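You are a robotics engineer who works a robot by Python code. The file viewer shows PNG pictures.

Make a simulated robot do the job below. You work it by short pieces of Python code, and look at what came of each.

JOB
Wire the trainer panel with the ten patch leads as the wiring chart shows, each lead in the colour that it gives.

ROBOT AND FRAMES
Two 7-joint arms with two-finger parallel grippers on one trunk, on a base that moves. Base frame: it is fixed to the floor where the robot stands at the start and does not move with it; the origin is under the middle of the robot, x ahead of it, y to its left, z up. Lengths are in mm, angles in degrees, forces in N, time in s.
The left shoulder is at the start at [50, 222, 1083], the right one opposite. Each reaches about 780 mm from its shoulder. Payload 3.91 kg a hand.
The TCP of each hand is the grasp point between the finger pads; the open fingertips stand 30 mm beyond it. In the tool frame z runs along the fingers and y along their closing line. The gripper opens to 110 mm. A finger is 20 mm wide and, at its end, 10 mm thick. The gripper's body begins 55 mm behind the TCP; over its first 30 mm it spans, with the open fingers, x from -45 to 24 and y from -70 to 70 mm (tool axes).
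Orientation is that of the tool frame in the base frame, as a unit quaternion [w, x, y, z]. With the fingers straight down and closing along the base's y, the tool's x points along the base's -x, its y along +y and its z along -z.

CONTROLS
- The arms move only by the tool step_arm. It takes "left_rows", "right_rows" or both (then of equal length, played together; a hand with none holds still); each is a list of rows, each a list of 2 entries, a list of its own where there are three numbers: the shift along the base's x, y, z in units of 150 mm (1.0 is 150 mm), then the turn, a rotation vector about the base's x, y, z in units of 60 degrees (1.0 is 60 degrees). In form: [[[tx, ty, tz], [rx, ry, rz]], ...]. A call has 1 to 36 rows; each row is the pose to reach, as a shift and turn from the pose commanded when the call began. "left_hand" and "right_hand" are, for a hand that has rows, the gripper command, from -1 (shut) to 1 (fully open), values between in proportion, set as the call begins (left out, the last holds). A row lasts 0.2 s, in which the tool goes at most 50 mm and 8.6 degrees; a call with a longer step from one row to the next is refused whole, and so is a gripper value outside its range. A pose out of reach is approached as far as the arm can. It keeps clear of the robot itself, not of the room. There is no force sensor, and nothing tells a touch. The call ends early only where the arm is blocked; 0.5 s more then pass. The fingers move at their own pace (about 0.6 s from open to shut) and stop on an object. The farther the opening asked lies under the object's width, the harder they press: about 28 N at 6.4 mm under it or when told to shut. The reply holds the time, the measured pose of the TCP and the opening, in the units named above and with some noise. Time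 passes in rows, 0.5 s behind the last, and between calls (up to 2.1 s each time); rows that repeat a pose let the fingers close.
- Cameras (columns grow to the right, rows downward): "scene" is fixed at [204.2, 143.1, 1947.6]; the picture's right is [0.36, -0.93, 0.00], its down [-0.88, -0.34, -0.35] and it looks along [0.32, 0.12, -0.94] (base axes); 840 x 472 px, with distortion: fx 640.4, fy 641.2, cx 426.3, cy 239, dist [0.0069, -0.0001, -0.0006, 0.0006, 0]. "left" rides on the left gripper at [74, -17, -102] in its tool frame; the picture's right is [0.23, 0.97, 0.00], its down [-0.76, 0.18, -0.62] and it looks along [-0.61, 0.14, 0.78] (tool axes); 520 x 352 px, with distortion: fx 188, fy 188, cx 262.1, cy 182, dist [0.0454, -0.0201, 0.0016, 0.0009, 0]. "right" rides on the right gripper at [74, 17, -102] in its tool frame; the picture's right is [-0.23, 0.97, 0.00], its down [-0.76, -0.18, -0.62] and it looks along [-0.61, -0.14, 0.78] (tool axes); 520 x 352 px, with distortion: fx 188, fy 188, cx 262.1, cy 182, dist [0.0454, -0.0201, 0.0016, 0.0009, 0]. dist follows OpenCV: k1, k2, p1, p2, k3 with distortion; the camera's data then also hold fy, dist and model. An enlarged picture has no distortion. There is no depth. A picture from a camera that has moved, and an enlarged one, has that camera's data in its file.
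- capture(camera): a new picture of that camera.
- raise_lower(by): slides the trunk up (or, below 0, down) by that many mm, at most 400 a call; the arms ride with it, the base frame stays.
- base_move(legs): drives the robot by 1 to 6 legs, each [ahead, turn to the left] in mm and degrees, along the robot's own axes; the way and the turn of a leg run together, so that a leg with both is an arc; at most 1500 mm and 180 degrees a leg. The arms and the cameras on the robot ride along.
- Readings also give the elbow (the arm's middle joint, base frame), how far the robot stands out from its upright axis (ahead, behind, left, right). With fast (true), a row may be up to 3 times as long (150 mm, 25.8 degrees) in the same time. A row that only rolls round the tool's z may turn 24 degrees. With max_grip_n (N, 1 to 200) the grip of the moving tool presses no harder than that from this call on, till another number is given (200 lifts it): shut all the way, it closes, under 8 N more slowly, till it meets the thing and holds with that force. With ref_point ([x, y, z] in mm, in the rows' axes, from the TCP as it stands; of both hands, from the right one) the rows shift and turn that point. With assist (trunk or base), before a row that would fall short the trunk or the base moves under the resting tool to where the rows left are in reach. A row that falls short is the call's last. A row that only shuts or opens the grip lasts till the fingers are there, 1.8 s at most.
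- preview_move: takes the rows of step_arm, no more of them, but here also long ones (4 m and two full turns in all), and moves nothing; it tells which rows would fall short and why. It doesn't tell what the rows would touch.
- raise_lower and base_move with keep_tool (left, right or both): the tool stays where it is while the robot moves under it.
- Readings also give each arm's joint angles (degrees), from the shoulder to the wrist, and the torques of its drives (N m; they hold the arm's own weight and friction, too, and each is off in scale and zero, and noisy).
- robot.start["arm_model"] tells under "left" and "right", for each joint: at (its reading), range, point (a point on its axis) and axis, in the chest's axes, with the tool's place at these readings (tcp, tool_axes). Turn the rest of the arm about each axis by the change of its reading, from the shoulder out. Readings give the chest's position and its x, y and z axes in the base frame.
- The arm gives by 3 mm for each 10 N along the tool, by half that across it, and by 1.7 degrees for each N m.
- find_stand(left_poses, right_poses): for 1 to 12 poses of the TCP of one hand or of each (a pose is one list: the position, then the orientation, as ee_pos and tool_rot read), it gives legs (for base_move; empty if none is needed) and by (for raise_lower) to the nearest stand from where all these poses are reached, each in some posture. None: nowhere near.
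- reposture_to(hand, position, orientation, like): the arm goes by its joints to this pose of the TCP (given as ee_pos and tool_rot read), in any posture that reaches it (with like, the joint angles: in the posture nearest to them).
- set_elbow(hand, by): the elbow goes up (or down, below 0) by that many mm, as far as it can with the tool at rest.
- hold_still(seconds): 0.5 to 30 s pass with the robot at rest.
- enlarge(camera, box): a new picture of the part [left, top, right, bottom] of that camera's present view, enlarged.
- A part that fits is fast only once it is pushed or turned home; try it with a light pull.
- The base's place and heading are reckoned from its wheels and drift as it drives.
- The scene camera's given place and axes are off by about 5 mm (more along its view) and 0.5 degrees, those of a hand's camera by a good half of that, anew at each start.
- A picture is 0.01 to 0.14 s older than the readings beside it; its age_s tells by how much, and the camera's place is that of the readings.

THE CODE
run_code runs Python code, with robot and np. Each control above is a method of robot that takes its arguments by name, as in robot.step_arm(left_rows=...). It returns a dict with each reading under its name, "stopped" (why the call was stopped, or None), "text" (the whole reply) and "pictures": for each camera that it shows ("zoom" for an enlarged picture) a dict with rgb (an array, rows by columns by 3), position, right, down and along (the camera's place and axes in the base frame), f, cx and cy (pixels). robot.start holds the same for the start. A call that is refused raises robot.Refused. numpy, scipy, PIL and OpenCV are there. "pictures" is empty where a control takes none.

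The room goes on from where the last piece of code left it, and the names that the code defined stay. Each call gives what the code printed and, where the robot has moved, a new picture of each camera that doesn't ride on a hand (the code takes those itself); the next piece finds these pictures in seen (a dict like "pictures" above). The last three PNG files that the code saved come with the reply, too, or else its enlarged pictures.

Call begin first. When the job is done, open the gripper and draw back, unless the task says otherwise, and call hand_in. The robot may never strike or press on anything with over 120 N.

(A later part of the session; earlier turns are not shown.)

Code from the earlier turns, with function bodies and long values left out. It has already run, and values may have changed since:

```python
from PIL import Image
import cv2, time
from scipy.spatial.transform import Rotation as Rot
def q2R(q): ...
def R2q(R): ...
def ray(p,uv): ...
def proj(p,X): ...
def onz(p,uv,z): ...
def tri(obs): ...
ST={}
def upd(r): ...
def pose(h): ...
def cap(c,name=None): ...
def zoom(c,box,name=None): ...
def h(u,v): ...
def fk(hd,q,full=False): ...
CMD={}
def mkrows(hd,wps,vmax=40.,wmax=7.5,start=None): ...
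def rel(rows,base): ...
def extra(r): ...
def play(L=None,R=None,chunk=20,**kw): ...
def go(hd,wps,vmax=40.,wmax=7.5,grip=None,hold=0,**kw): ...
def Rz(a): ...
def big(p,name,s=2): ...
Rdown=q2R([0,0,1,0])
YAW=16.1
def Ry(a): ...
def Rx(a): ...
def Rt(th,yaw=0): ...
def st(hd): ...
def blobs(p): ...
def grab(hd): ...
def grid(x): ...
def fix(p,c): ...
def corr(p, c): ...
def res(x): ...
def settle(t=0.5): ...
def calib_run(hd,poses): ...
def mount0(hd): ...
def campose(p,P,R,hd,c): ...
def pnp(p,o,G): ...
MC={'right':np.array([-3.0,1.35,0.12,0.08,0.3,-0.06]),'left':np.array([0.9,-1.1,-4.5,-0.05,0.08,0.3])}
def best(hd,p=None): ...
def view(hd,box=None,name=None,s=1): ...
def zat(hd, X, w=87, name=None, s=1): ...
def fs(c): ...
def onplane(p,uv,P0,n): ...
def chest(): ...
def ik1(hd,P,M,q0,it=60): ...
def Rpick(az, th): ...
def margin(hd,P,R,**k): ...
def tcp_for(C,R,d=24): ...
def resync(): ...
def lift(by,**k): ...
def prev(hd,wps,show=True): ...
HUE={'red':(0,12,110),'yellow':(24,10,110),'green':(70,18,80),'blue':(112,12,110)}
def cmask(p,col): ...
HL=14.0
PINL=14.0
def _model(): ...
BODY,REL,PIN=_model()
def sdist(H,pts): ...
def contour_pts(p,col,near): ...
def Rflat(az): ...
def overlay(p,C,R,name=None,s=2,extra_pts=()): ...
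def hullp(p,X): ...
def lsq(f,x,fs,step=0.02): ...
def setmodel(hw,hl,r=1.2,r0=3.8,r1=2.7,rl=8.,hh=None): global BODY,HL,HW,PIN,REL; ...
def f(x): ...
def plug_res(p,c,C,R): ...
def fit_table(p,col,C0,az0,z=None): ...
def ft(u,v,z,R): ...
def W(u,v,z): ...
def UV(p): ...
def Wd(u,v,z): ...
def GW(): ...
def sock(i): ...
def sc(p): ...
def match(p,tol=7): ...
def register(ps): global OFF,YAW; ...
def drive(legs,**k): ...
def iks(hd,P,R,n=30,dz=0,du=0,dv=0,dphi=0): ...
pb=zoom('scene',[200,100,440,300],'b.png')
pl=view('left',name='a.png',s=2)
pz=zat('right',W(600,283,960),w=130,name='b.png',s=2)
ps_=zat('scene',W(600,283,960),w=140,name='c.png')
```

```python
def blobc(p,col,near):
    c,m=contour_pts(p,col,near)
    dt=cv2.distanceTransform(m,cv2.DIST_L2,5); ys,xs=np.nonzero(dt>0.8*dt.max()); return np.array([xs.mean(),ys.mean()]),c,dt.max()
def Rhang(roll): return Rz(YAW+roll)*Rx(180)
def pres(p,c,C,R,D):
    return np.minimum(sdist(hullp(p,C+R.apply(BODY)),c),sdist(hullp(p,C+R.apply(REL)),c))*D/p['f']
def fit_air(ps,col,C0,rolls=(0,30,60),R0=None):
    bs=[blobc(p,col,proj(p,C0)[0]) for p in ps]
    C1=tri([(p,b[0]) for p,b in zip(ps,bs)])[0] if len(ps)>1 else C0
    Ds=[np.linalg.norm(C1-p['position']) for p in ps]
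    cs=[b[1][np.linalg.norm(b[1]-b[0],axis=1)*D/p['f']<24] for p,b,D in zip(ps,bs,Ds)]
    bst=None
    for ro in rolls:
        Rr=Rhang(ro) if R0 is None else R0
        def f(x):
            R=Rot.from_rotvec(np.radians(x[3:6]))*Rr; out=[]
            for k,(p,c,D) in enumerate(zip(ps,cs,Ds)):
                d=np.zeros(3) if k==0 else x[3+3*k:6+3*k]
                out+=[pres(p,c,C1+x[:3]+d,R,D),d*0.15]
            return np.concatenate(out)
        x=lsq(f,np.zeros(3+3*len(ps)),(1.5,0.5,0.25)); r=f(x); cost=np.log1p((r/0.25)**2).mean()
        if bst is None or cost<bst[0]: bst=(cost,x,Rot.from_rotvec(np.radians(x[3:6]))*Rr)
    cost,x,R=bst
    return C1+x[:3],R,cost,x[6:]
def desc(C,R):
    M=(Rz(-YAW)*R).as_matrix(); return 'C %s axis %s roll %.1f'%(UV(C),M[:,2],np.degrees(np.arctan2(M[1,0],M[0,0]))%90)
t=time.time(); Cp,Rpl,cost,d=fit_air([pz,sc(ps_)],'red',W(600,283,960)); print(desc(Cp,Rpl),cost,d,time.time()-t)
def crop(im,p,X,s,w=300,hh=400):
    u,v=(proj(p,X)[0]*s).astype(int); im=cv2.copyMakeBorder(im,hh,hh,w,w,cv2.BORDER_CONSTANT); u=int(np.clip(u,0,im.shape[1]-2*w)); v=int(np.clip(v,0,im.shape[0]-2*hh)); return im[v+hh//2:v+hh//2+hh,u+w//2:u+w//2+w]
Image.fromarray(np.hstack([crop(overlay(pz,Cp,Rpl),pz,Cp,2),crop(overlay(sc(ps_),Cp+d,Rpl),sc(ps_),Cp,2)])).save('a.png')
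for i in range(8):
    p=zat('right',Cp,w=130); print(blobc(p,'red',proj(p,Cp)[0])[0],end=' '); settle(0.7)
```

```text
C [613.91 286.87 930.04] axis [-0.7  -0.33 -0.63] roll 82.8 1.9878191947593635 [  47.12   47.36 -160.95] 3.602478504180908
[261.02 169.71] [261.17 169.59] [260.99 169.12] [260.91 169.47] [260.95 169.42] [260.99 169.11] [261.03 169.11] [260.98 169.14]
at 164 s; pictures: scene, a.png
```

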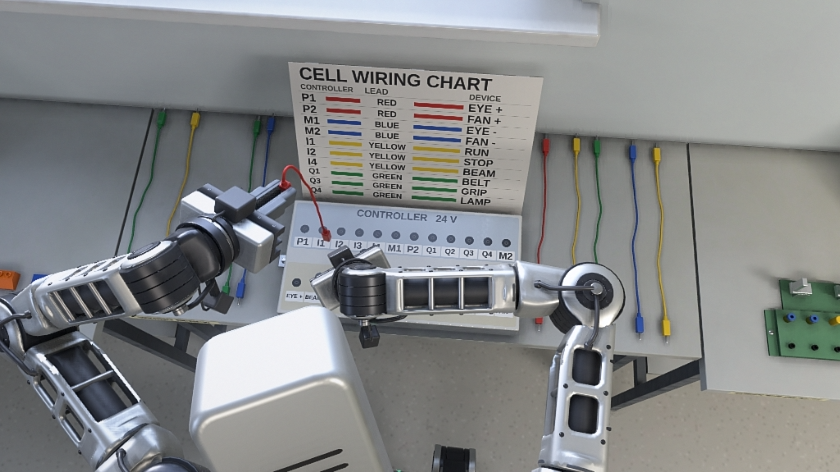

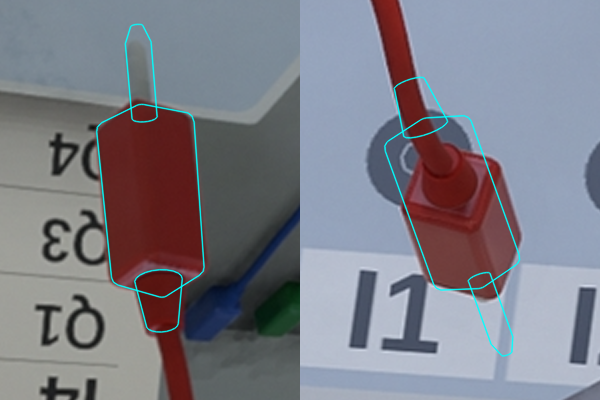

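```python
def gn(f,x,fs,it=8,step=0.03):
    # f returns (robust residuals, quadratic priors)
    x=np.array(x,float); I=np.eye(len(x))
    for s in fs:
        lam=1e-3
        for _ in range(it):
            r,q=f(x); cost=(s*s*np.log1p((r/s)**2)).sum()+(q**2).sum()
            Js=[f(x+step*I[i]) for i in range(len(x))]
            J=np.stack([(a-r)/step for a,b in Js],1); Q=np.stack([(b-q)/step for a,b in Js],1)
            w=1/(1+(r/s)**2); H=(J.T*w)@J+Q.T@Q; g=(J.T*w)@r+Q.T@q
            for _2 in range(6):
                dx=-np.linalg.solve(H+lam*np.diag(np.diag(H)+1e-6),g); r2,q2=f(x+dx)
                if (s*s*np.log1p((r2/s)**2)).sum()+(q2**2).sum()<cost: x=x+dx; lam/=3; break
                lam*=10
            else: break
            if np.abs(dx).max()<0.02: break
    r,q=f(x); return x,float(((s*s*np.log1p((r/s)**2)).sum()+(q**2).sum())/len(r)/s/s),float(np.mean(np.abs(r)<0.4))
def plugpts(p,col,C0,n=160):
    D=np.linalg.norm(C0-p['position']); k=p['f']/D; near=proj(p,C0)[0]
    m=cv2.morphologyEx(cmask(p,col),cv2.MORPH_CLOSE,np.ones((3,3),np.uint8))
    el=lambda r: cv2.getStructuringElement(cv2.MORPH_ELLIPSE,(2*int(round(r))+1,)*2)
    o=cv2.morphologyEx(m,cv2.MORPH_OPEN,el(2.5*k))
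    nn,lab,stt,cen=cv2.connectedComponentsWithStats(o)
    ok=[i for i in range(1,nn) if stt[i,4]>50*k*k]
    if not ok: return None,None
    i=min(ok,key=lambda i:np.linalg.norm(cen[i]-near)); o=(lab==i).astype(np.uint8)
    dt=cv2.distanceTransform(o,cv2.DIST_L2,5); ys,xs=np.nonzero(dt>0.7*dt.max()); cc=np.array([xs.mean(),ys.mean()])
    sel=cv2.dilate(o,el(1.0*k+1))
    M=cv2.resize(m*255,None,fx=3,fy=3,interpolation=cv2.INTER_LINEAR)>127
    cs=cv2.findContours(M.astype(np.uint8),cv2.RETR_EXTERNAL,cv2.CHAIN_APPROX_NONE)[0]
    c=np.vstack([x[:,0] for x in cs]).astype(float); c=(c+.5)/3-.5; Hh,Wd_=m.shape
    c=c[(c[:,0]>2)&(c[:,1]>2)&(c[:,0]<Wd_-3)&(c[:,1]<Hh-3)]
    c=c[sel[np.round(c[:,1]).astype(int),np.round(c[:,0]).astype(int)]>0]
    return cc,c[::max(1,len(c)//n)]
def fit_air(ps,col,C0,rolls=(0,30,60),R0=None,tiltw=0.03):
    bs=[plugpts(p,col,C0) for p in ps]
    C1=tri([(p,b[0]) for p,b in zip(ps,bs)])[0] if len(ps)>1 else C0
    Ds=[np.linalg.norm(C1-p['position']) for p in ps]; bst=None
    for ro in rolls:
        Rr=Rhang(ro) if R0 is None else R0
        def f(x):
            R=Rot.from_rotvec(np.radians(x[3:6]))*Rr; out=[]
            for k,(p,b,D) in enumerate(zip(ps,bs,Ds)):
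                out.append(pres(p,b[1],C1+x[:3]+(0 if k==0 else x[3+3*k:6+3*k]),R,D))
            return np.concatenate(out),np.r_[x[6:]*0.3,x[3:5]*tiltw,x[5]*0.003]
        x,cost,inl=gn(f,np.zeros(3+3*len(ps)),(1.5,0.5,0.25))
        if bst is None or cost<bst[0]: bst=(cost,inl,x,Rot.from_rotvec(np.radians(x[3:6]))*Rr)
    cost,inl,x,R=bst
    return C1+x[:3],R,(round(cost,2),round(inl,2)),x[6:]
def showfit(ps,C,R,d=(),name='a.png',w=300,hh=400):
    d=np.r_[0,0,0,d].reshape(-1,3); d=np.vstack([d,np.zeros((len(ps),3))])
    Image.fromarray(np.hstack([crop(overlay(p,C+d[k],R),p,C,2,w,hh) for k,p in enumerate(ps)])).save(name)
pz=zat('right',W(600,283,960),w=110); ps_=sc(zat('scene',W(600,283,960),w=140))
t=time.time(); Cp,Rpl,cost,d=fit_air([pz,ps_],'red',W(600,283,960)); print(desc(Cp,Rpl),cost,d,time.time()-t)
showfit([pz,ps_],Cp,Rpl,d)
```

```text
C [612.22 285.85 930.69] axis [-0.03  0.02 -1.  ] roll 77.8 (1.06, 0.74) [-0.65 -1.06 -1.03] 2.1587636470794678
at 164 s; pictures: a.png
```

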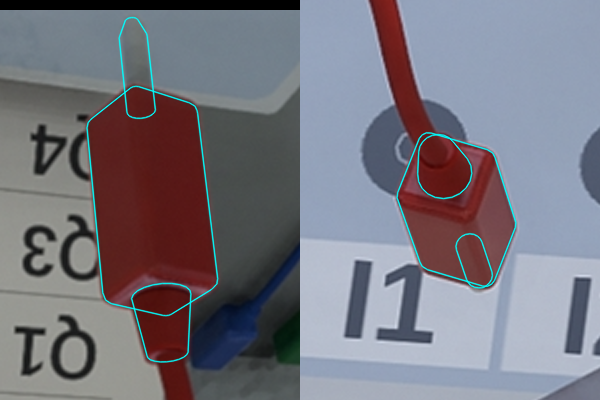

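```python
print(go('left',[ft(580,290,1200,Rt(55,-42))],vmax=5,wmax=2))
def hz(yaw): return Wd(np.cos(np.radians(yaw)),np.sin(np.radians(yaw)),0)
Ce=W(620,275,931)
R=Rt(35,60); print(go('right',[(Ce-45*hz(60)-R.apply([0,0,30]),R)],vmax=20,wmax=5,grip=60)); settle(4); st('left'); st('right')
pz=zat('right',Ce,w=110); ps_=sc(zat('scene',Ce,w=140))
Cp,Rpl,cost,d=fit_air([pz,ps_],'red',Ce); print(desc(Cp,Rpl),cost,d)
showfit([pz,ps_],Cp,Rpl,d)
```

```text
True
True
left UV [ 562.45  307.31 1215.9 ] z [ 0.61 -0.55 -0.57] x [-0.43  0.38 -0.82] w 10.8 q [77.7, 57.3, -34.6, 123.3, -92.5, 80.5, -156.8] el [ 363.  609. 1133.]
right UV [588.43 221.68 955.  ] z [ 0.29  0.49 -0.82] x [-0.41 -0.71 -0.57] w 59.9 q [82.0, 17.3, -88.5, 98.5, -111.0, 57.6, -156.2] el [ 462. -151. 1114.]
C [610.11 270.45 931.44] axis [-0.2  -0.24 -0.95] roll 53.3 (1.49, 0.67) [ 0.09 -0.99 -0.48]
at 173 s; pictures: scene, a.png
```

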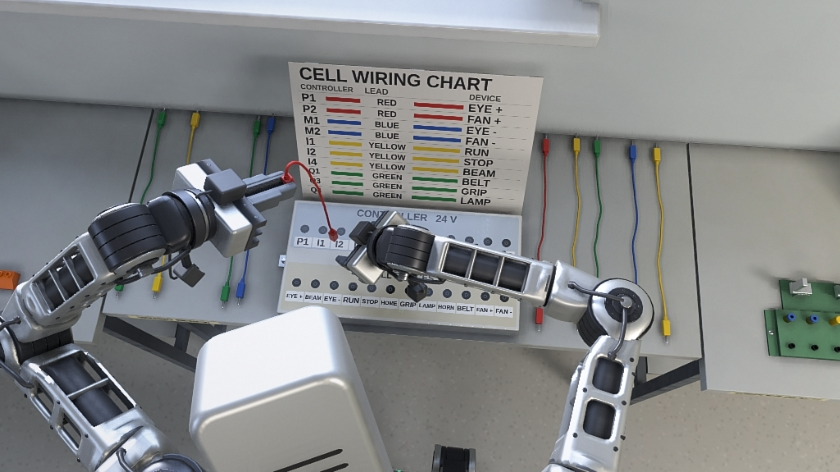

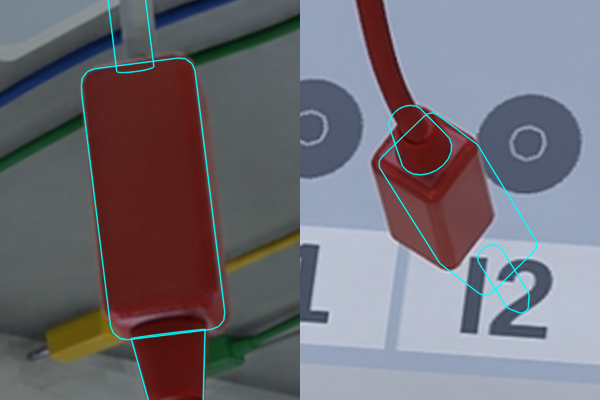

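```python
HUE['red']=(0,14,70)
def fit_air(ps,col,C0,rolls=(0,30,60),R0=None,tiltw=0.05):
    bs=[plugpts(p,col,C0) for p in ps]
    C1=tri([(p,b[0]) for p,b in zip(ps,bs)])[0] if len(ps)>1 else C0
    Ds=[np.linalg.norm(C1-p['position']) for p in ps]; bst=None
    for ro in rolls:
        Rr=Rhang(ro) if R0 is None else R0
        def mk(tw):
            def f(x):
                R=Rot.from_rotvec(np.radians(x[3:6]))*Rr; out=[]
                for k,(p,b,D) in enumerate(zip(ps,bs,Ds)):
                    out.append(pres(p,b[1],C1+x[:3]+(0 if k==0 else x[3+3*k:6+3*k]),R,D))
                return np.concatenate(out),np.r_[x[6:]*0.3,x[3:5]*tw,x[5]*0.003]
            return f
        x,_,_=gn(mk(1.0),np.zeros(3+3*len(ps)),(1.5,0.6))
        x,cost,inl=gn(mk(tiltw),x,(0.6,0.3))
        if bst is None or cost<bst[0]: bst=(cost,inl,x,Rot.from_rotvec(np.radians(x[3:6]))*Rr)
    cost,inl,x,R=bst
    return C1+x[:3],R,(round(cost,2),round(inl,2)),x[6:]
def showfit(ps,C,R,d=(),name='a.png',w=300,hh=460,col=None):
    d=np.r_[0,0,0,d].reshape(-1,3); d=np.vstack([d,np.zeros((len(ps),3))]); ims=[]
    for k,p in enumerate(ps):
        im=overlay(p,C+d[k],R)
        if col:
            for u,v in plugpts(p,col,C)[1]: cv2.circle(im,(int(2*u+1),int(2*v+1)),1,(255,255,255),-1)
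        ims.append(crop(im,p,C+R.apply([0,0,4]),2,w,hh))
    Image.fromarray(np.hstack(ims)).save(name)
Cp,Rpl,cost,d=fit_air([pz,ps_],'red',Ce); print(desc(Cp,Rpl),cost,d)
showfit([pz,ps_],Cp,Rpl,d,col='red')
```

```text
C [610.07 271.11 931.2 ] axis [-0.05  0.03 -1.  ] roll 63.0 (0.23, 0.97) [1.1  2.5  0.61]
at 173 s; pictures: a.png
```

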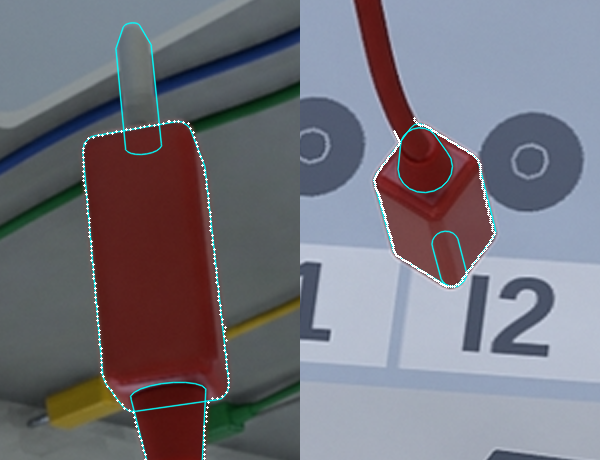

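```python
def grasp_pose(C,Rpl,yaw,th=35,dh=3.5,da=4.0):
    M=Rpl.as_matrix(); a=M[:,2]; c=[M[:,0],-M[:,0],M[:,1],-M[:,1]]; hh=max(c,key=lambda v:v@hz(yaw))
    t=np.radians(th); z=np.cos(t)*a+np.sin(t)*hh; x=np.sin(t)*a-np.cos(t)*hh
    R=Rot.from_matrix(np.stack([x,np.cross(z,x),z],1)); return C+dh*hh+da*a-30*z,R,hh
Pg,Rg,hh=grasp_pose(Cp,Rpl,60)
print(go('right',[(Pg-22*hh,Rg)],vmax=10,grip=36)); settle(1)
pz=zat('right',Cp,w=110); ps_=sc(zat('scene',Cp,w=140))
Cp2,Rpl2,cost,d=fit_air([pz,ps_],'red',Cp,rolls=(0,),R0=Rpl); print(desc(Cp2,Rpl2),cost,d)
showfit([pz,ps_],Cp2,Rpl2,d,col='red')
```

```text
True
C [610.88 271.5  931.72] axis [-0.05  0.03 -1.  ] roll 62.6 (0.24, 0.95) [0.39 1.89 0.17]
at 174 s; pictures: scene, a.png
```

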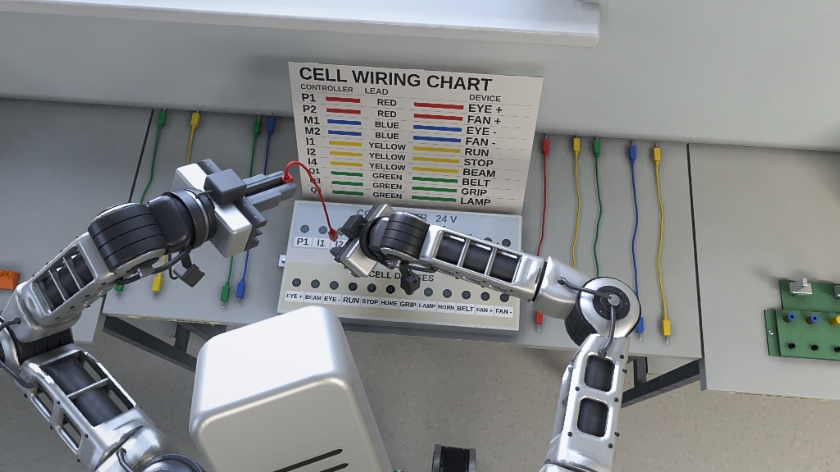

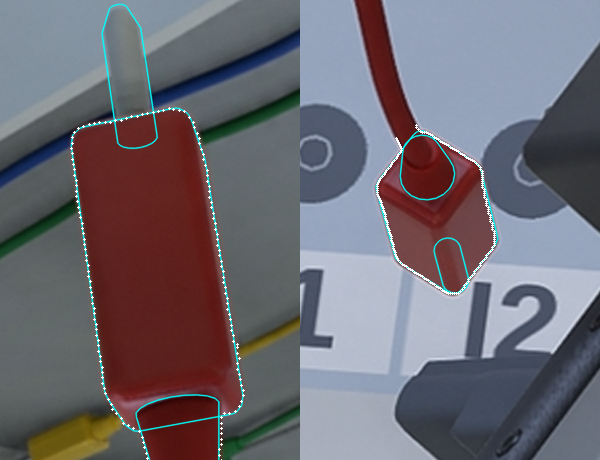

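```python
Pg,Rg,hh=grasp_pose(Cp2,Rpl2,60)
print(go('right',[(Pg,Rg)],vmax=8)); settle(0.5)
pa=zat('right',Cp2,w=100)
print(go('right',[(Pg,Rg)],grip=0,hold=3)); settle(); st('right')
pb=zat('right',Cp2,w=100); ps_=sc(zat('scene',Cp2,w=140))
Image.fromarray(np.hstack([crop(overlay(p,Cp2,Rpl2),p,Cp2,2,400,560) for p in(pa,pb,ps_)])).save('a.png')
```

```text
True
True
right UV [606.14 259.99 952.2 ] z [ 0.22  0.54 -0.81] x [-0.4  -0.71 -0.58] w 10.8 q [80.9, 10.1, -87.1, 86.7, -104.3, 55.6, -165.2] el [ 469. -113. 1107.]
at 178 s; pictures: scene, a.png
```

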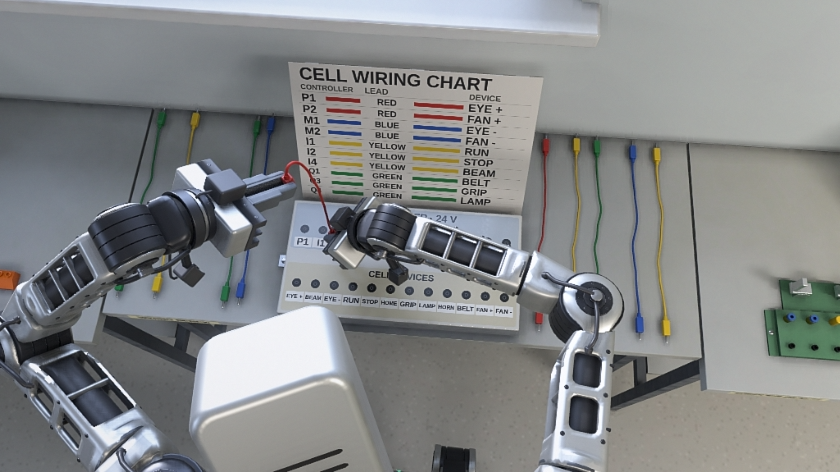

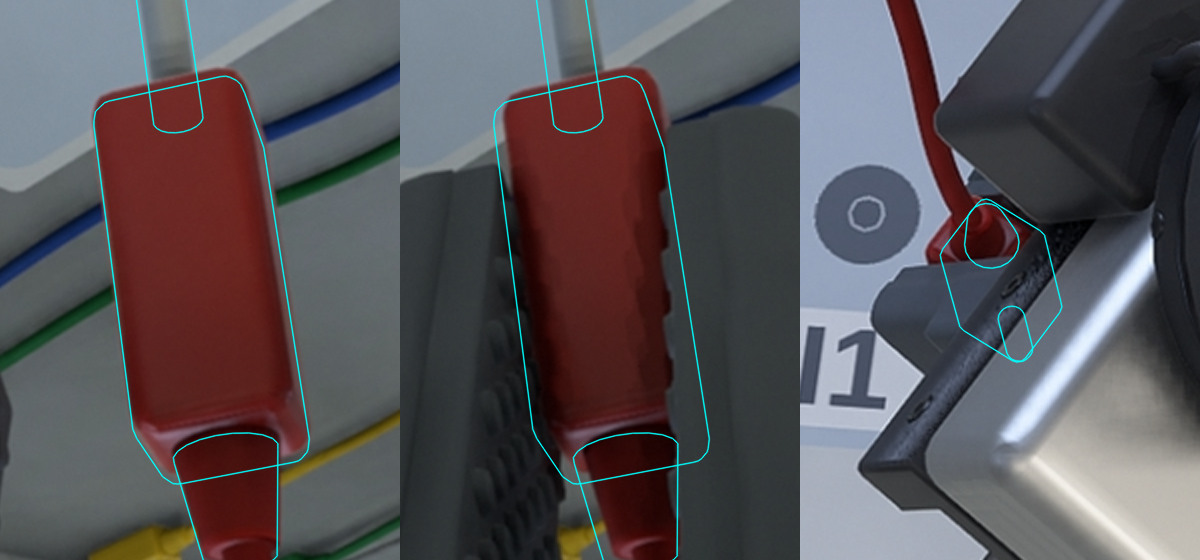

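```python
HOLD={}
P,R=pa['tool']; c_,r_,_,_=fit_air([pa],'red',Cp2,rolls=(0,),R0=Rpl2); print(desc(c_,r_))
def intool(tool,C,Rp): return tool[1].inv().apply(C-tool[0]),tool[1].inv()*Rp
print(intool(pa['tool'],c_,r_)[0], intool((Pg,Rg),Cp2,Rpl2)[0])
def Rin(th): return Ry(th)     # plug frame in tool frame: axis leaning to +x by th
HOLD['right']=(intool((Pg,Rg),Cp2,Rpl2)[0],Rin(35)); HOLD['left']=(np.array([0.6,0,30.8]),Rin(55))
print(HOLD['right'][1].apply([0,0,1]),(Rg.inv()*Rpl2).apply([0,0,1]))
def pp(hd,u,v,z,yaw,lean=(0,0)):
    # tool pose that puts the held plug's centre at (u,v,z), upright
    c,Rp=HOLD[hd]; R=Rz(YAW+yaw)*Rdown*Rp.inv(); return W(u,v,z)-R.apply(c),R
wl=[pp('left',585,365,1100,-40),pp('left',595,370,980,-35),pp('left',595,355,910,-35)]
prev('left',wl)
print(go('left',wl,vmax=20)); print(go('right',[pp('right',615,260,910,55)],vmax=15)); settle(1); st('left'); st('right')
pl=view('left'); pr=view('right'); Image.fromarray(np.hstack([pl['rgb'],pr['rgb']])).save('a.png')
```

```text
C [610.28 270.51 931.71] axis [-0.03  0.03 -1.  ] roll 59.6
[ 1.73  0.35 23.8 ] [ 0.57  0.   24.72]
[0.57 0.   0.82] [ 0.57 -0.    0.82]
every row is in reach
True
True
left UV [576.07 369.88 928.5 ] z [ 0.67 -0.47 -0.57] x [-0.47  0.33 -0.82] w 10.8 q [15.8, 74.6, -34.0, 126.9, -129.2, 32.0, -159.3] el [ 234.  652. 1066.]
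right UV [607.48 250.14 929.6 ] z [ 0.33  0.47 -0.82] x [-0.47 -0.67 -0.57] w 10.8 q [80.6, 10.6, -90.5, 90.2, -115.2, 56.2, -151.3] el [ 469. -117. 1103.]
at 183 s; pictures: scene, a.png
```

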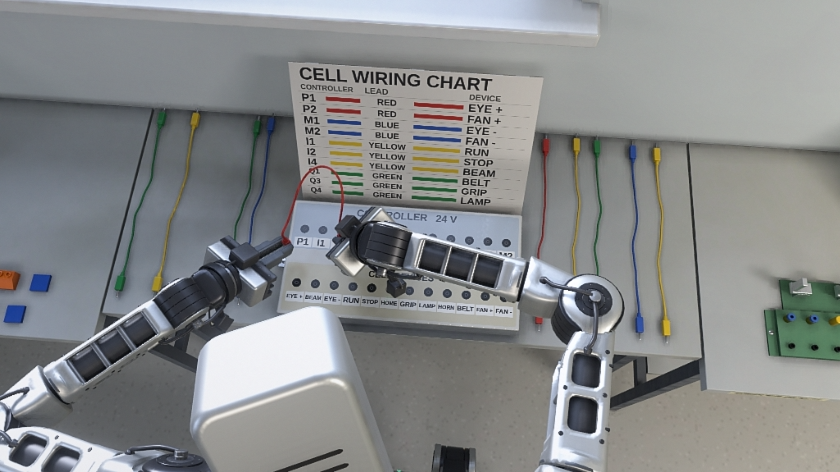

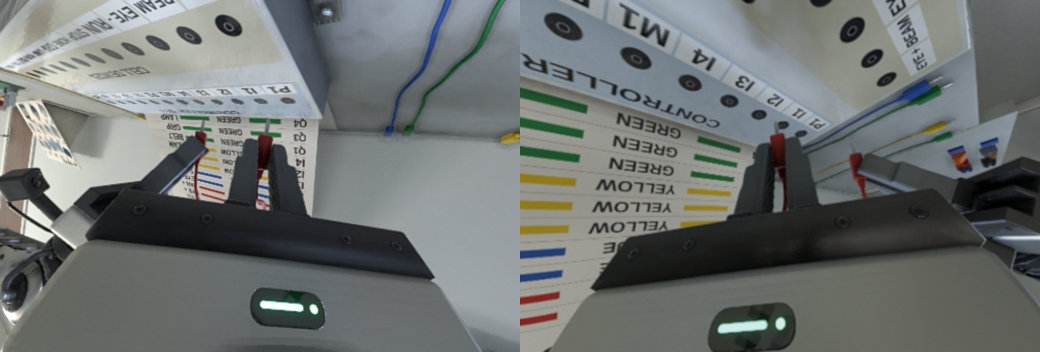

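```python
_an=np.linspace(0,2*np.pi,24,endpoint=False); CIRC=np.stack([8*np.cos(_an),8*np.sin(_an),0*_an],1)
def disc_c(p,Xs):
    uv=proj(p,(Xs[:,None,:]+CIRC[None]).reshape(-1,3)).reshape(len(Xs),-1,2); n=np.roll(uv,-1,1)
    cr=uv[...,0]*n[...,1]-n[...,0]*uv[...,1]; return ((uv+n)*cr[...,None]).sum(1)/(3*cr.sum(1))[:,None]
def pnpfix(hd,verbose=True):
    p=view(hd); B=blobs(p); Gw=GW(); o=[]
    if len(B):
        vis=[i for i in range(24) if (Gw[i]-p['position'])@p['along']>30]; uv=disc_c(p,Gw[vis])
        for b in B:
            dd=np.linalg.norm(uv-b,axis=1); k=dd.argmin()
            if dd[k]<4.5: o.append((vis[k],b))
    P,R=p['tool']
    def tl(x): return P+x[:3],Rot.from_rotvec(np.radians(x[3:]))*R
    if not o:
        if verbose: print('pnp',hd,'no sockets')
        return P,R
    ids=[i for i,b in o]; bb=np.array([b for i,b in o])
    def f(x): return (disc_c(campose(p,*tl(x),hd,MC[hd]),Gw[ids])-bb).ravel(),np.r_[x[:3]*0.15/0.8,x[3:]*0.15/0.2]
    x,cost,inl=gn(f,np.zeros(6),(1.0,0.25))
    if verbose: print('pnp',hd,ids,x,'rms',round(float(np.sqrt(np.median(f(x)[0]**2))),2))
    return tl(x)
def zt_(hd,tool,X,w=87):
    p=zat(hd,X,w); q=campose(p,*tool,hd,MC[hd]); q['tool']=tool; q['hand']=hd; return q
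def fingerbox(tool,w,sgn,m=0.8):
    P,R=tool; pts=[[x,sgn*y,z] for x in(-10-m,10+m) for y in(w/2-m,w/2+10+m) for z in(-55,30+m)]+[[x,sgn*(w/2+16),z] for x in(-10-m,10+m) for z in(-55,13)]
    return P+R.apply(pts)
def holdpts(p,col,C,Rp,tool,own):
    D=np.linalg.norm(C-p['position']); k=p['f']/D
    m=cv2.morphologyEx(cmask(p,col),cv2.MORPH_CLOSE,np.ones((3,3),np.uint8))
    M=cv2.resize(m*255,None,fx=3,fy=3,interpolation=cv2.INTER_LINEAR)>127
    cs=[x for x in cv2.findContours(M.astype(np.uint8),cv2.RETR_EXTERNAL,cv2.CHAIN_APPROX_NONE)[0] if len(x)>40]
    if not cs: return np.zeros((0,2))
    c=np.vstack([x[:,0] for x in cs]).astype(float)[::4]; c=(c+.5)/3-.5; Hh,Wd_=m.shape
    c=c[(c[:,0]>2)&(c[:,1]>2)&(c[:,0]<Wd_-3)&(c[:,1]<Hh-3)]
    c=c[np.abs(pres(p,c,C,Rp,D))<3.0]
    sg=np.sign(tool[1].inv().apply(p['position']-tool[0])[1])
    for s_ in([sg,-sg] if own else [sg]):
        c=c[sdist(hullp(p,fingerbox(tool,11,s_,1.0 if own else 1.8)),c)>0]
    # drop the pin's root and the cable
    c=c[sdist(hullp(p,C+Rp.apply(PIN*[1.6,1.6,1])),c)>0]
    c=c[sdist(hullp(p,C+Rp.apply(np.vstack([REL[20:]*[1.5,1.5,1]+[0,0,1],REL[20:]*[2,2,1]-[0,0,15]]))),c)>0]
    return c
def plugw(hd,tool): c,Rp=HOLD[hd]; return tool[0]+tool[1].apply(c),tool[1]*Rp
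def fit_hold(hd,col,ps,tool,sig=(1.5,0.7,1.5,1.0,3.0,1.5)):
    c0,Rp0=HOLD[hd]; cur=(c0,Rp0)
    for it in range(2):
        C,Rp=tool[0]+tool[1].apply(cur[0]),tool[1]*cur[1]
        cs=[holdpts(p,col,C,Rp,tool,p.get('hand')==hd) for p in ps]; Ds=[np.linalg.norm(C-p['position']) for p in ps]
        def g(x): return c0+x[:3],Rot.from_rotvec(np.radians(x[3:6]))*Rp0
        def f(x):
            c,r=g(x); return np.concatenate([pres(p,cc,tool[0]+tool[1].apply(c),tool[1]*r,D) for p,cc,D in zip(ps,cs,Ds) if len(cc)]),x*0.6/np.array(sig)
        x,cost,inl=gn(f,np.zeros(6),(1.0,0.4,0.2)); cur=g(x)
    print('hold',hd,'n',[len(c) for c in cs],'dx',x,'inl',round(inl,2)); 
    C,Rp=tool[0]+tool[1].apply(cur[0]),tool[1]*cur[1]; ims=[]
    for p,cc in zip(ps,cs):
        im=overlay(p,C,Rp)
        for u,v in cc[::2]: cv2.circle(im,(int(2*u+1),int(2*v+1)),1,(255,255,255),-1)
        ims.append(crop(im,p,C+Rp.apply([0,0,3]),2,260,520))
    return cur,np.hstack(ims)
setmodel(5.85,13.8,1.5,3.9,2.7,8)
TL={hd:pnpfix(hd) for hd in('left','right')}; ims=[]; NEW={}; PS={}
for hd,ot in(('right','left'),('left','right')):
    C,Rp=plugw(hd,TL[hd]); PS[hd]=[zt_(hd,TL[hd],C+[0,0,-3],110),zt_(ot,TL[ot],C,87)]
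    NEW[hd],im=fit_hold(hd,'red',PS[hd],TL[hd]); ims.append(im)
Image.fromarray(np.hstack(ims)).save('a.png')
```

```text
pnp left [0, 13, 12] [-0.49 -0.63 -0.22 -0.    0.02 -0.03] rms 0.01
pnp right [1, 2, 3, 4, 12, 13, 5, 14, 6] [ 0.59  0.44  1.01 -0.05  0.04 -0.16] rms 0.04
hold right n [66, 131] dx [-0.79  0.8   2.28  0.26 -0.05  0.18] inl 1.0
hold left n [73, 210] dx [-2.3   0.45  0.02 -0.12  1.21 -0.24] inl 0.99
at 183 s; pictures: a.png
```

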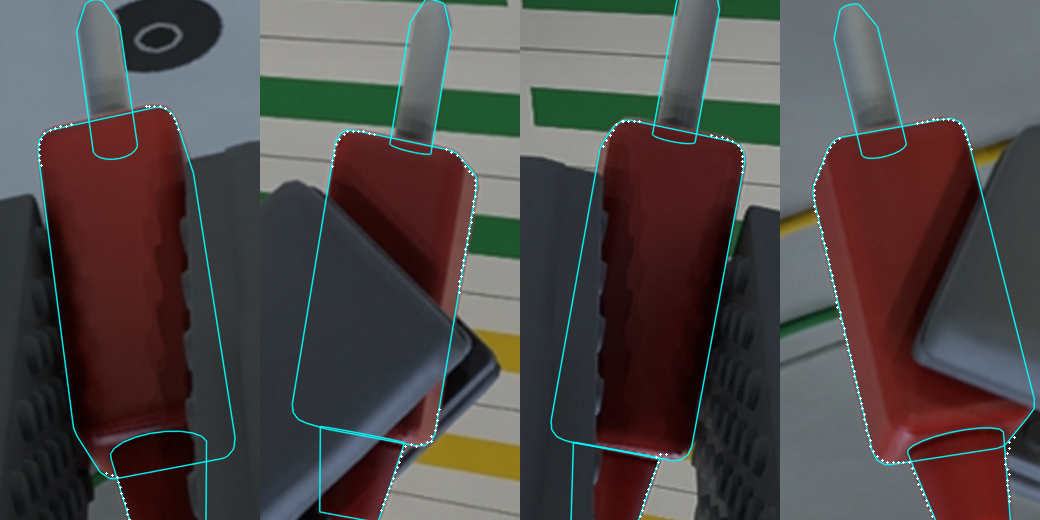

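```python
HOLD.update(NEW); TIPL=HL+PINL
def tipw(hd,tool): C,Rp=plugw(hd,tool); return C+Rp.apply([0,0,TIPL]),Rp.apply([0,0,1])
def align(hd,i,hgt,tol=0.25,n=4,verbose=True):
    for k in range(n):
        tool=pnpfix(hd,verbose and k==0); T,a=tipw(hd,tool); e=GW()[i]+[0,0,hgt]-T
        rv=np.cross(a,[0,0,-1.])
        if verbose: print('  err',Rz(-YAW).apply(e),'tilt',np.degrees(rv[:2]))
        if (np.linalg.norm(e[:2])<tol and abs(e[2])<0.8) or k==n-1: break
        P,R=CMD[hd]; dR=Rot.from_rotvec(rv if np.degrees(np.linalg.norm(rv))>0.7 else rv*0)
        go(hd,[(P+e+(dR.apply(P-T)-(P-T)),dR*R)],vmax=5); settle(0.5)
    return tool
def look(hd,tool,i,name='a.png',w=87,s=2):
    C,Rp=plugw(hd,tool); p=zt_(hd,tool,GW()[i]+[0,0,12],w)
    im=overlay(p,C,Rp,s=s,extra_pts=[GW()[i]]); im=crop(im,p,GW()[i]+[0,0,12],s,420,560)
    if name: Image.fromarray(im).save(name)
    return im
print(go('left',[pp('left',570,440,930,-15)],vmax=20))
s0=sock(0)
print(go('right',[pp('right',s0[0],s0[1],905,50),pp('right',s0[0],s0[1],845.3+6+TIPL,50)],vmax=15)); settle(); st('right')
tool=align('right',0,5); look('right',tool,0);
```

```text
True
True
right UV [641.31 333.98 900.9 ] z [ 0.36  0.44 -0.82] x [-0.52 -0.63 -0.57] w 10.8 q [78.6, -9.0, -92.1, 63.6, -115.1, 52.9, -152.9] el [ 463.  -15. 1083.]
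pnp right [1, 2, 3] [-0.31  0.15 -0.37 -0.02  0.02 -0.  ] rms 0.02
  err [ 1.01 -1.09  0.02] tilt [ 0.17 -0.04]
  err [-0.05  0.33  0.16] tilt [ 0.16 -0.04]
  err [-0.11  0.42  0.16] tilt [ 0.17 -0.04]
  err [-0.16  0.38 -0.81] tilt [ 0.15 -0.02]
at 192 s; pictures: scene, a.png
```

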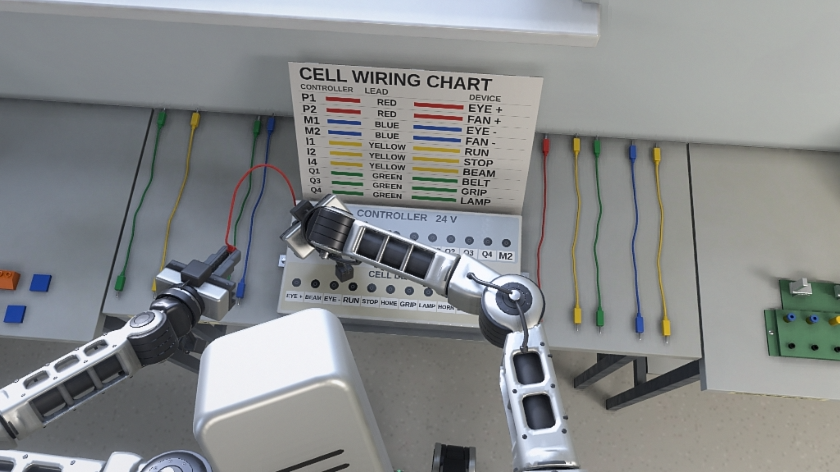

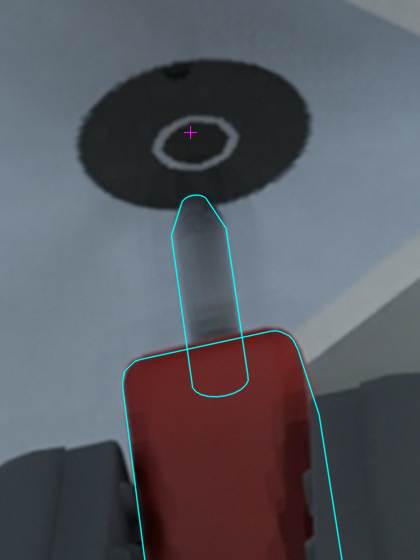

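```python
def down(hd,d,v=2.5,hold=0): 
    P,R=CMD[hd]; return go(hd,[(P-[0,0,d],R)],vmax=v,hold=hold)
def state(hd,i):
    tool=pnpfix(hd,False); T,a=tipw(hd,tool); print('tip-sock',Rz(-YAW).apply(T-GW()[i]),'meas-cmd',Rz(-YAW).apply(pose(hd)[0]-CMD[hd][0]),'tq',ST[hd+'_joint torques']); return tool
tool=state('right',0)
down('right',5); settle(); tool=state('right',0); i1=look('right',tool,0,None)
down('right',5); settle(); tool=state('right',0); i2=look('right',tool,0,None)
Image.fromarray(np.hstack([i1,i2])).save('a.png')
```

```text
tip-sock [ 0.15 -0.38  5.82] meas-cmd [-0.78  0.44 -1.94] tq [13.96, -0.98, 5.1, 1.37, -0.18, -0.53, -0.03]
tip-sock [0.4  0.38 1.  ] meas-cmd [-0.13  1.61 -0.74] tq [13.41, -1.93, 5.52, 1.27, -0.16, -0.5, -0.01]
tip-sock [ 0.34  0.51 -3.22] meas-cmd [-0.57  2.26 -0.24] tq [12.15, -0.96, 4.25, 1.2, -0.05, -0.22, 0.03]
at 194 s; pictures: scene, a.png
```

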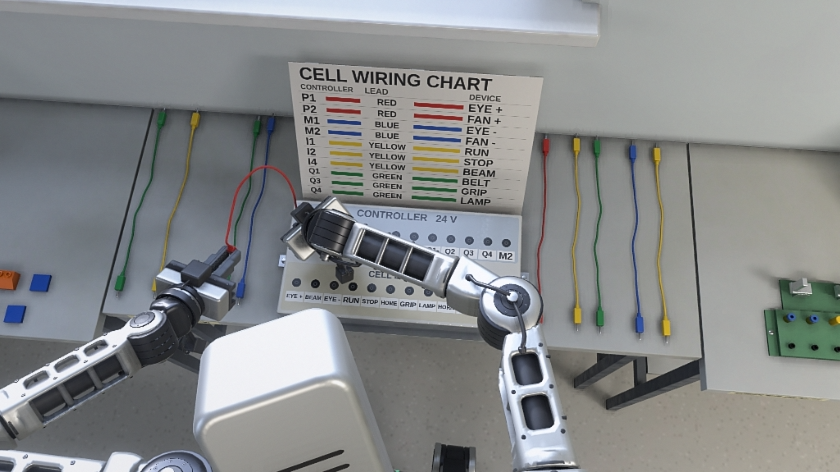

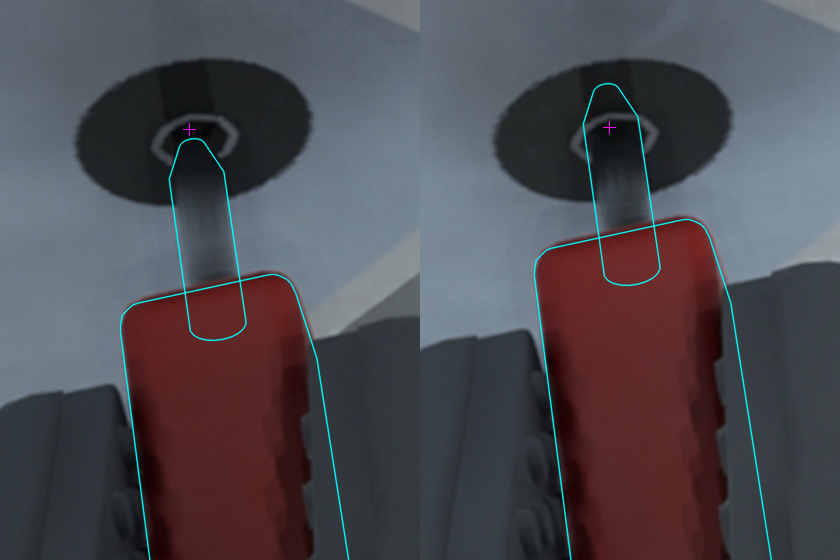

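```python
down('right',6); settle(); tool=state('right',0); i1=look('right',tool,0,None)
down('right',6); settle(); tool=state('right',0); i2=look('right',tool,0,None)
Image.fromarray(np.hstack([i1,i2])).save('a.png')
```

```text
tip-sock [ 0.43  0.51 -7.76] meas-cmd [0.25 1.5  0.46] tq [11.66, -0.61, 3.11, 0.52, -0.13, -0.15, -0.02]
tip-sock [  0.46   0.51 -13.38] meas-cmd [0.17 1.21 1.76] tq [10.41, -1.21, 2.88, 0.72, -0.05, 0.03, -0.01]
at 197 s; pictures: scene, a.png
```

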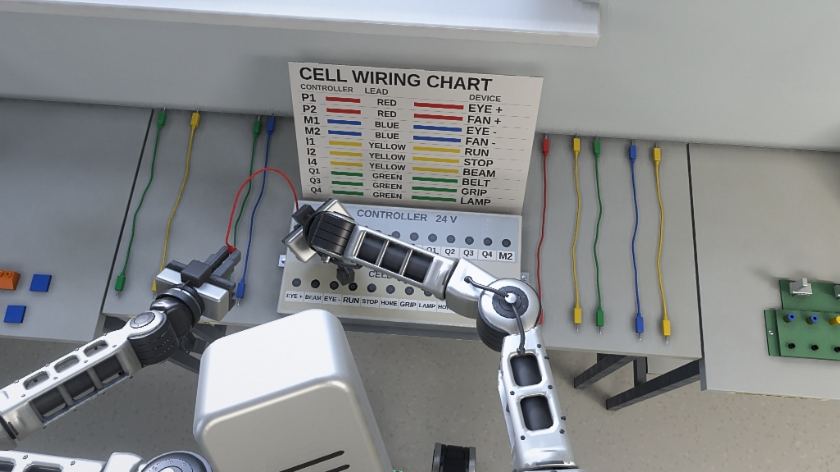

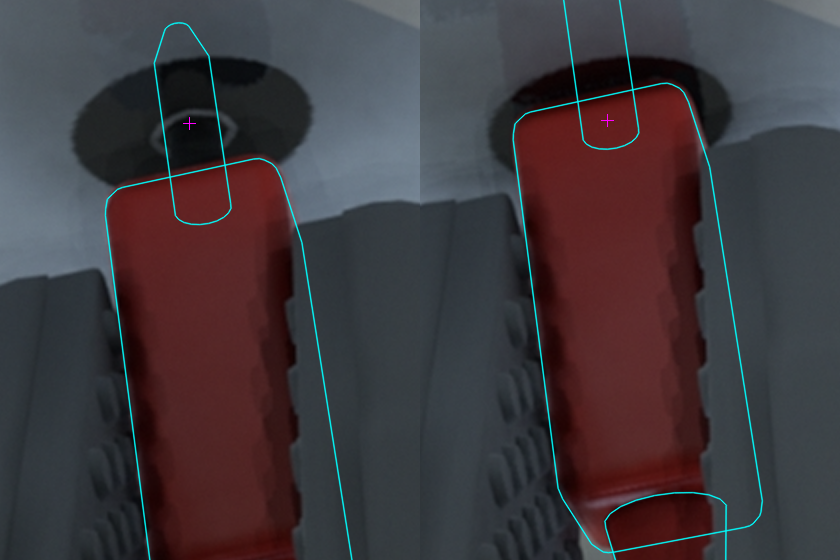

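```python
down('right',1.5); settle(); tool=state('right',0)
down('right',1.5); settle(); tool=state('right',0); i1=look('right',tool,0,None)
tl=pnpfix('left'); p=zt_('left',tl,GW()[0]+[0,0,12],87); C,Rp=plugw('right',tool)
i2=crop(overlay(p,C,Rp),p,GW()[0]+[0,0,12],2,420,560)
Image.fromarray(np.hstack([i1,i2])).save('a.png')
```

```text
tip-sock [  0.47   0.52 -13.54] meas-cmd [0.17 1.21 3.06] tq [10.24, -1.09, 2.62, 0.92, 0.04, 0.14, 0.01]
tip-sock [  0.37   0.54 -13.45] meas-cmd [0.04 1.14 4.56] tq [8.43, -1.01, 1.36, 0.5, 0.21, 0.28, 0.03]
pnp left [12] [-0.5  -0.82 -0.16 -0.07  0.06 -0.08] rms 0.01
at 199 s; pictures: scene, a.png
```

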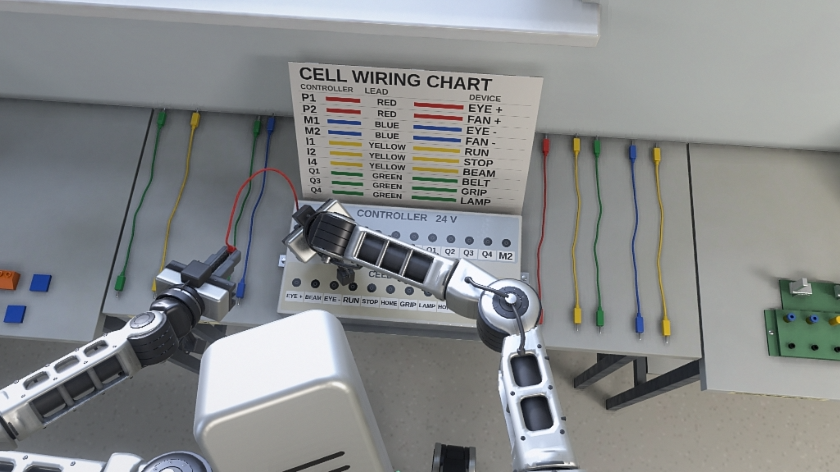

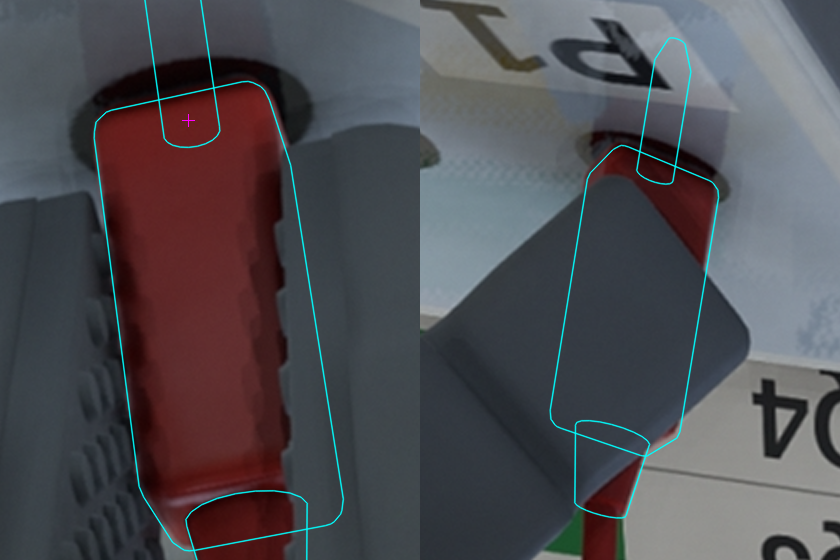

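```python
down('right',-6.5); settle(); tool=state('right',0)
down('right',4); settle(); tool=state('right',0)
down('right',-2); 
P,R=CMD['right']; go('right',[(P,R)],grip=20,hold=2)
go('right',[(P-R.apply([0,0,35]),R)],vmax=8); settle(); st('right')
tool=pnpfix('right'); p=zt_('right',tool,GW()[0]+[0,0,12],87)
Cs=GW()[0]+[0,0,HL+0.5]; i1=crop(overlay(p,Cs,Rhang(50)),p,Cs,2,420,560)
tl=pnpfix('left'); p=zt_('left',tl,GW()[0]+[0,0,12],87)
i2=crop(overlay(p,Cs,Rhang(50)),p,Cs,2,420,560)
Image.fromarray(np.hstack([i1,i2])).save('a.png')
```

```text
tip-sock [  0.32   0.49 -13.4 ] meas-cmd [ 0.2   1.31 -1.84] tq [14.4, -1.93, 5.37, 1.36, -0.16, -0.48, -0.01]
tip-sock [  0.5    0.52 -13.55] meas-cmd [0.07 1.24 2.06] tq [11.17, -1.15, 3.92, 1.09, 0.06, -0.24, 0.0]
right UV [629.31 316.71 908.8 ] z [ 0.36  0.44 -0.82] x [-0.52 -0.63 -0.57] w 20.0 q [80.0, -4.6, -92.5, 71.5, -116.2, 54.3, -148.8] el [ 467.  -36. 1092.]
pnp right [1, 2, 3, 4] [-0.22  0.59  0.15 -0.09 -0.03 -0.02] rms 0.04
pnp left [12] [-0.37 -0.44 -0.25 -0.02  0.05 -0.05] rms 0.01
at 204 s; pictures: scene, a.png
```

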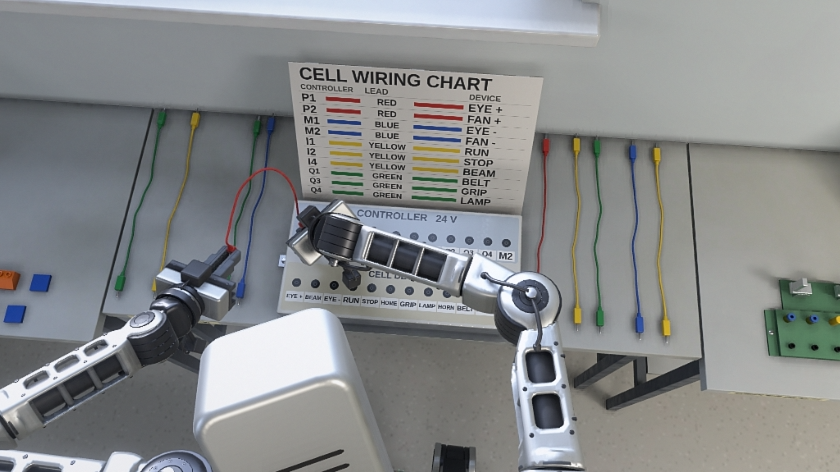

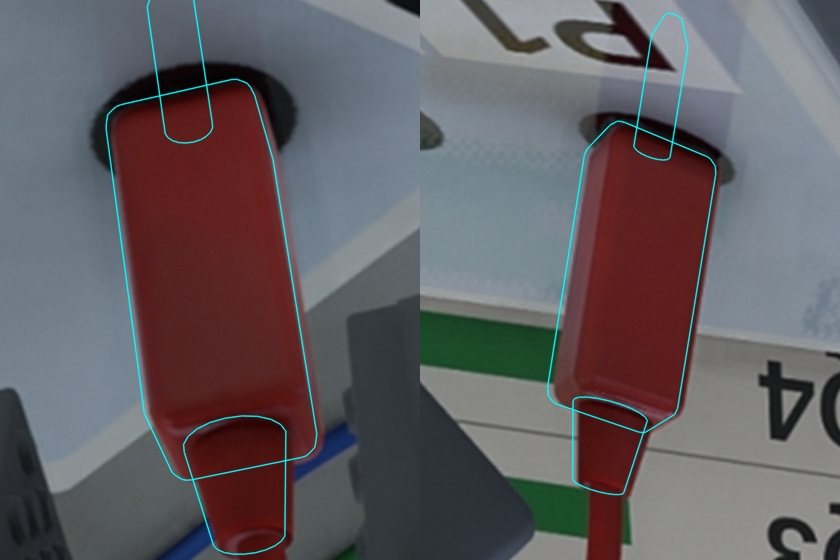

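```python
print(go('right',[ft(600,250,930,Rt(35,50)),ft(560,170,930,Rt(35,50))],vmax=25,grip=60))
s0=sock(12)
wl=[pp('left',s0[0],s0[1],915,-15),pp('left',s0[0],s0[1],845.3+6+TIPL,-15)]
prev('left',wl+[pp('left',s0[0],s0[1],855,-15)])
print(go('left',wl,vmax=15)); settle(); st('left')
tool=align('left',12,5,tol=0.4); look('left',tool,12);
```

```text
True
left hand would fall short: row 1, 2, 3, 4, 5, 6 (row 1: joint 5 at its end (1 is at the shoulder); short by 17.0 mm and 0.0 degrees; another posture of the arm reaches the last pose; with assist the robot looks for a place from which the rows are in reach)
!! None ['left hand out of reach, approached as far as the arm can: row 3 (row 3: joint 3, 5 at its end (1 is at the shoulder); short by 13.0 mm and 0.0 degrees)']
False
left UV [537.46 419.29 942.6 ] z [ 0.8  -0.21 -0.56] x [-0.54  0.15 -0.83] w 10.8 q [72.2, 92.7, -95.2, 141.3, -161.2, 38.7, -110.5] el [ 200.  670. 1128.]
pnp left [12, 13] [-0.17 -0.8  -0.13 -0.    0.04 -0.07] rms 0.04
  err [-14.94 -68.94 -48.27] tilt [ 0.1  -0.25]
!! None ['left hand out of reach, approached as far as the arm can: row 3 (row 3: joint 4, 5 at its end (1 is at the shoulder); short by 4.0 mm and 0.0 degrees)']
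  err [-14.46 -59.98 -41.83] tilt [ 0.08 -0.26]
!! None ['left hand out of reach, approached as far as the arm can: row 2 (row 2: joint 4, 5 at its end (1 is at the shoulder); short by 6.0 mm and 0.0 degrees)']
  err [-13.06 -56.57 -40.72] tilt [ 0.24 -0.72]
  err [-0.13 -0.27  1.12] tilt [ 0.05 -0.1 ]
at 217 s; pictures: scene, a.png
```

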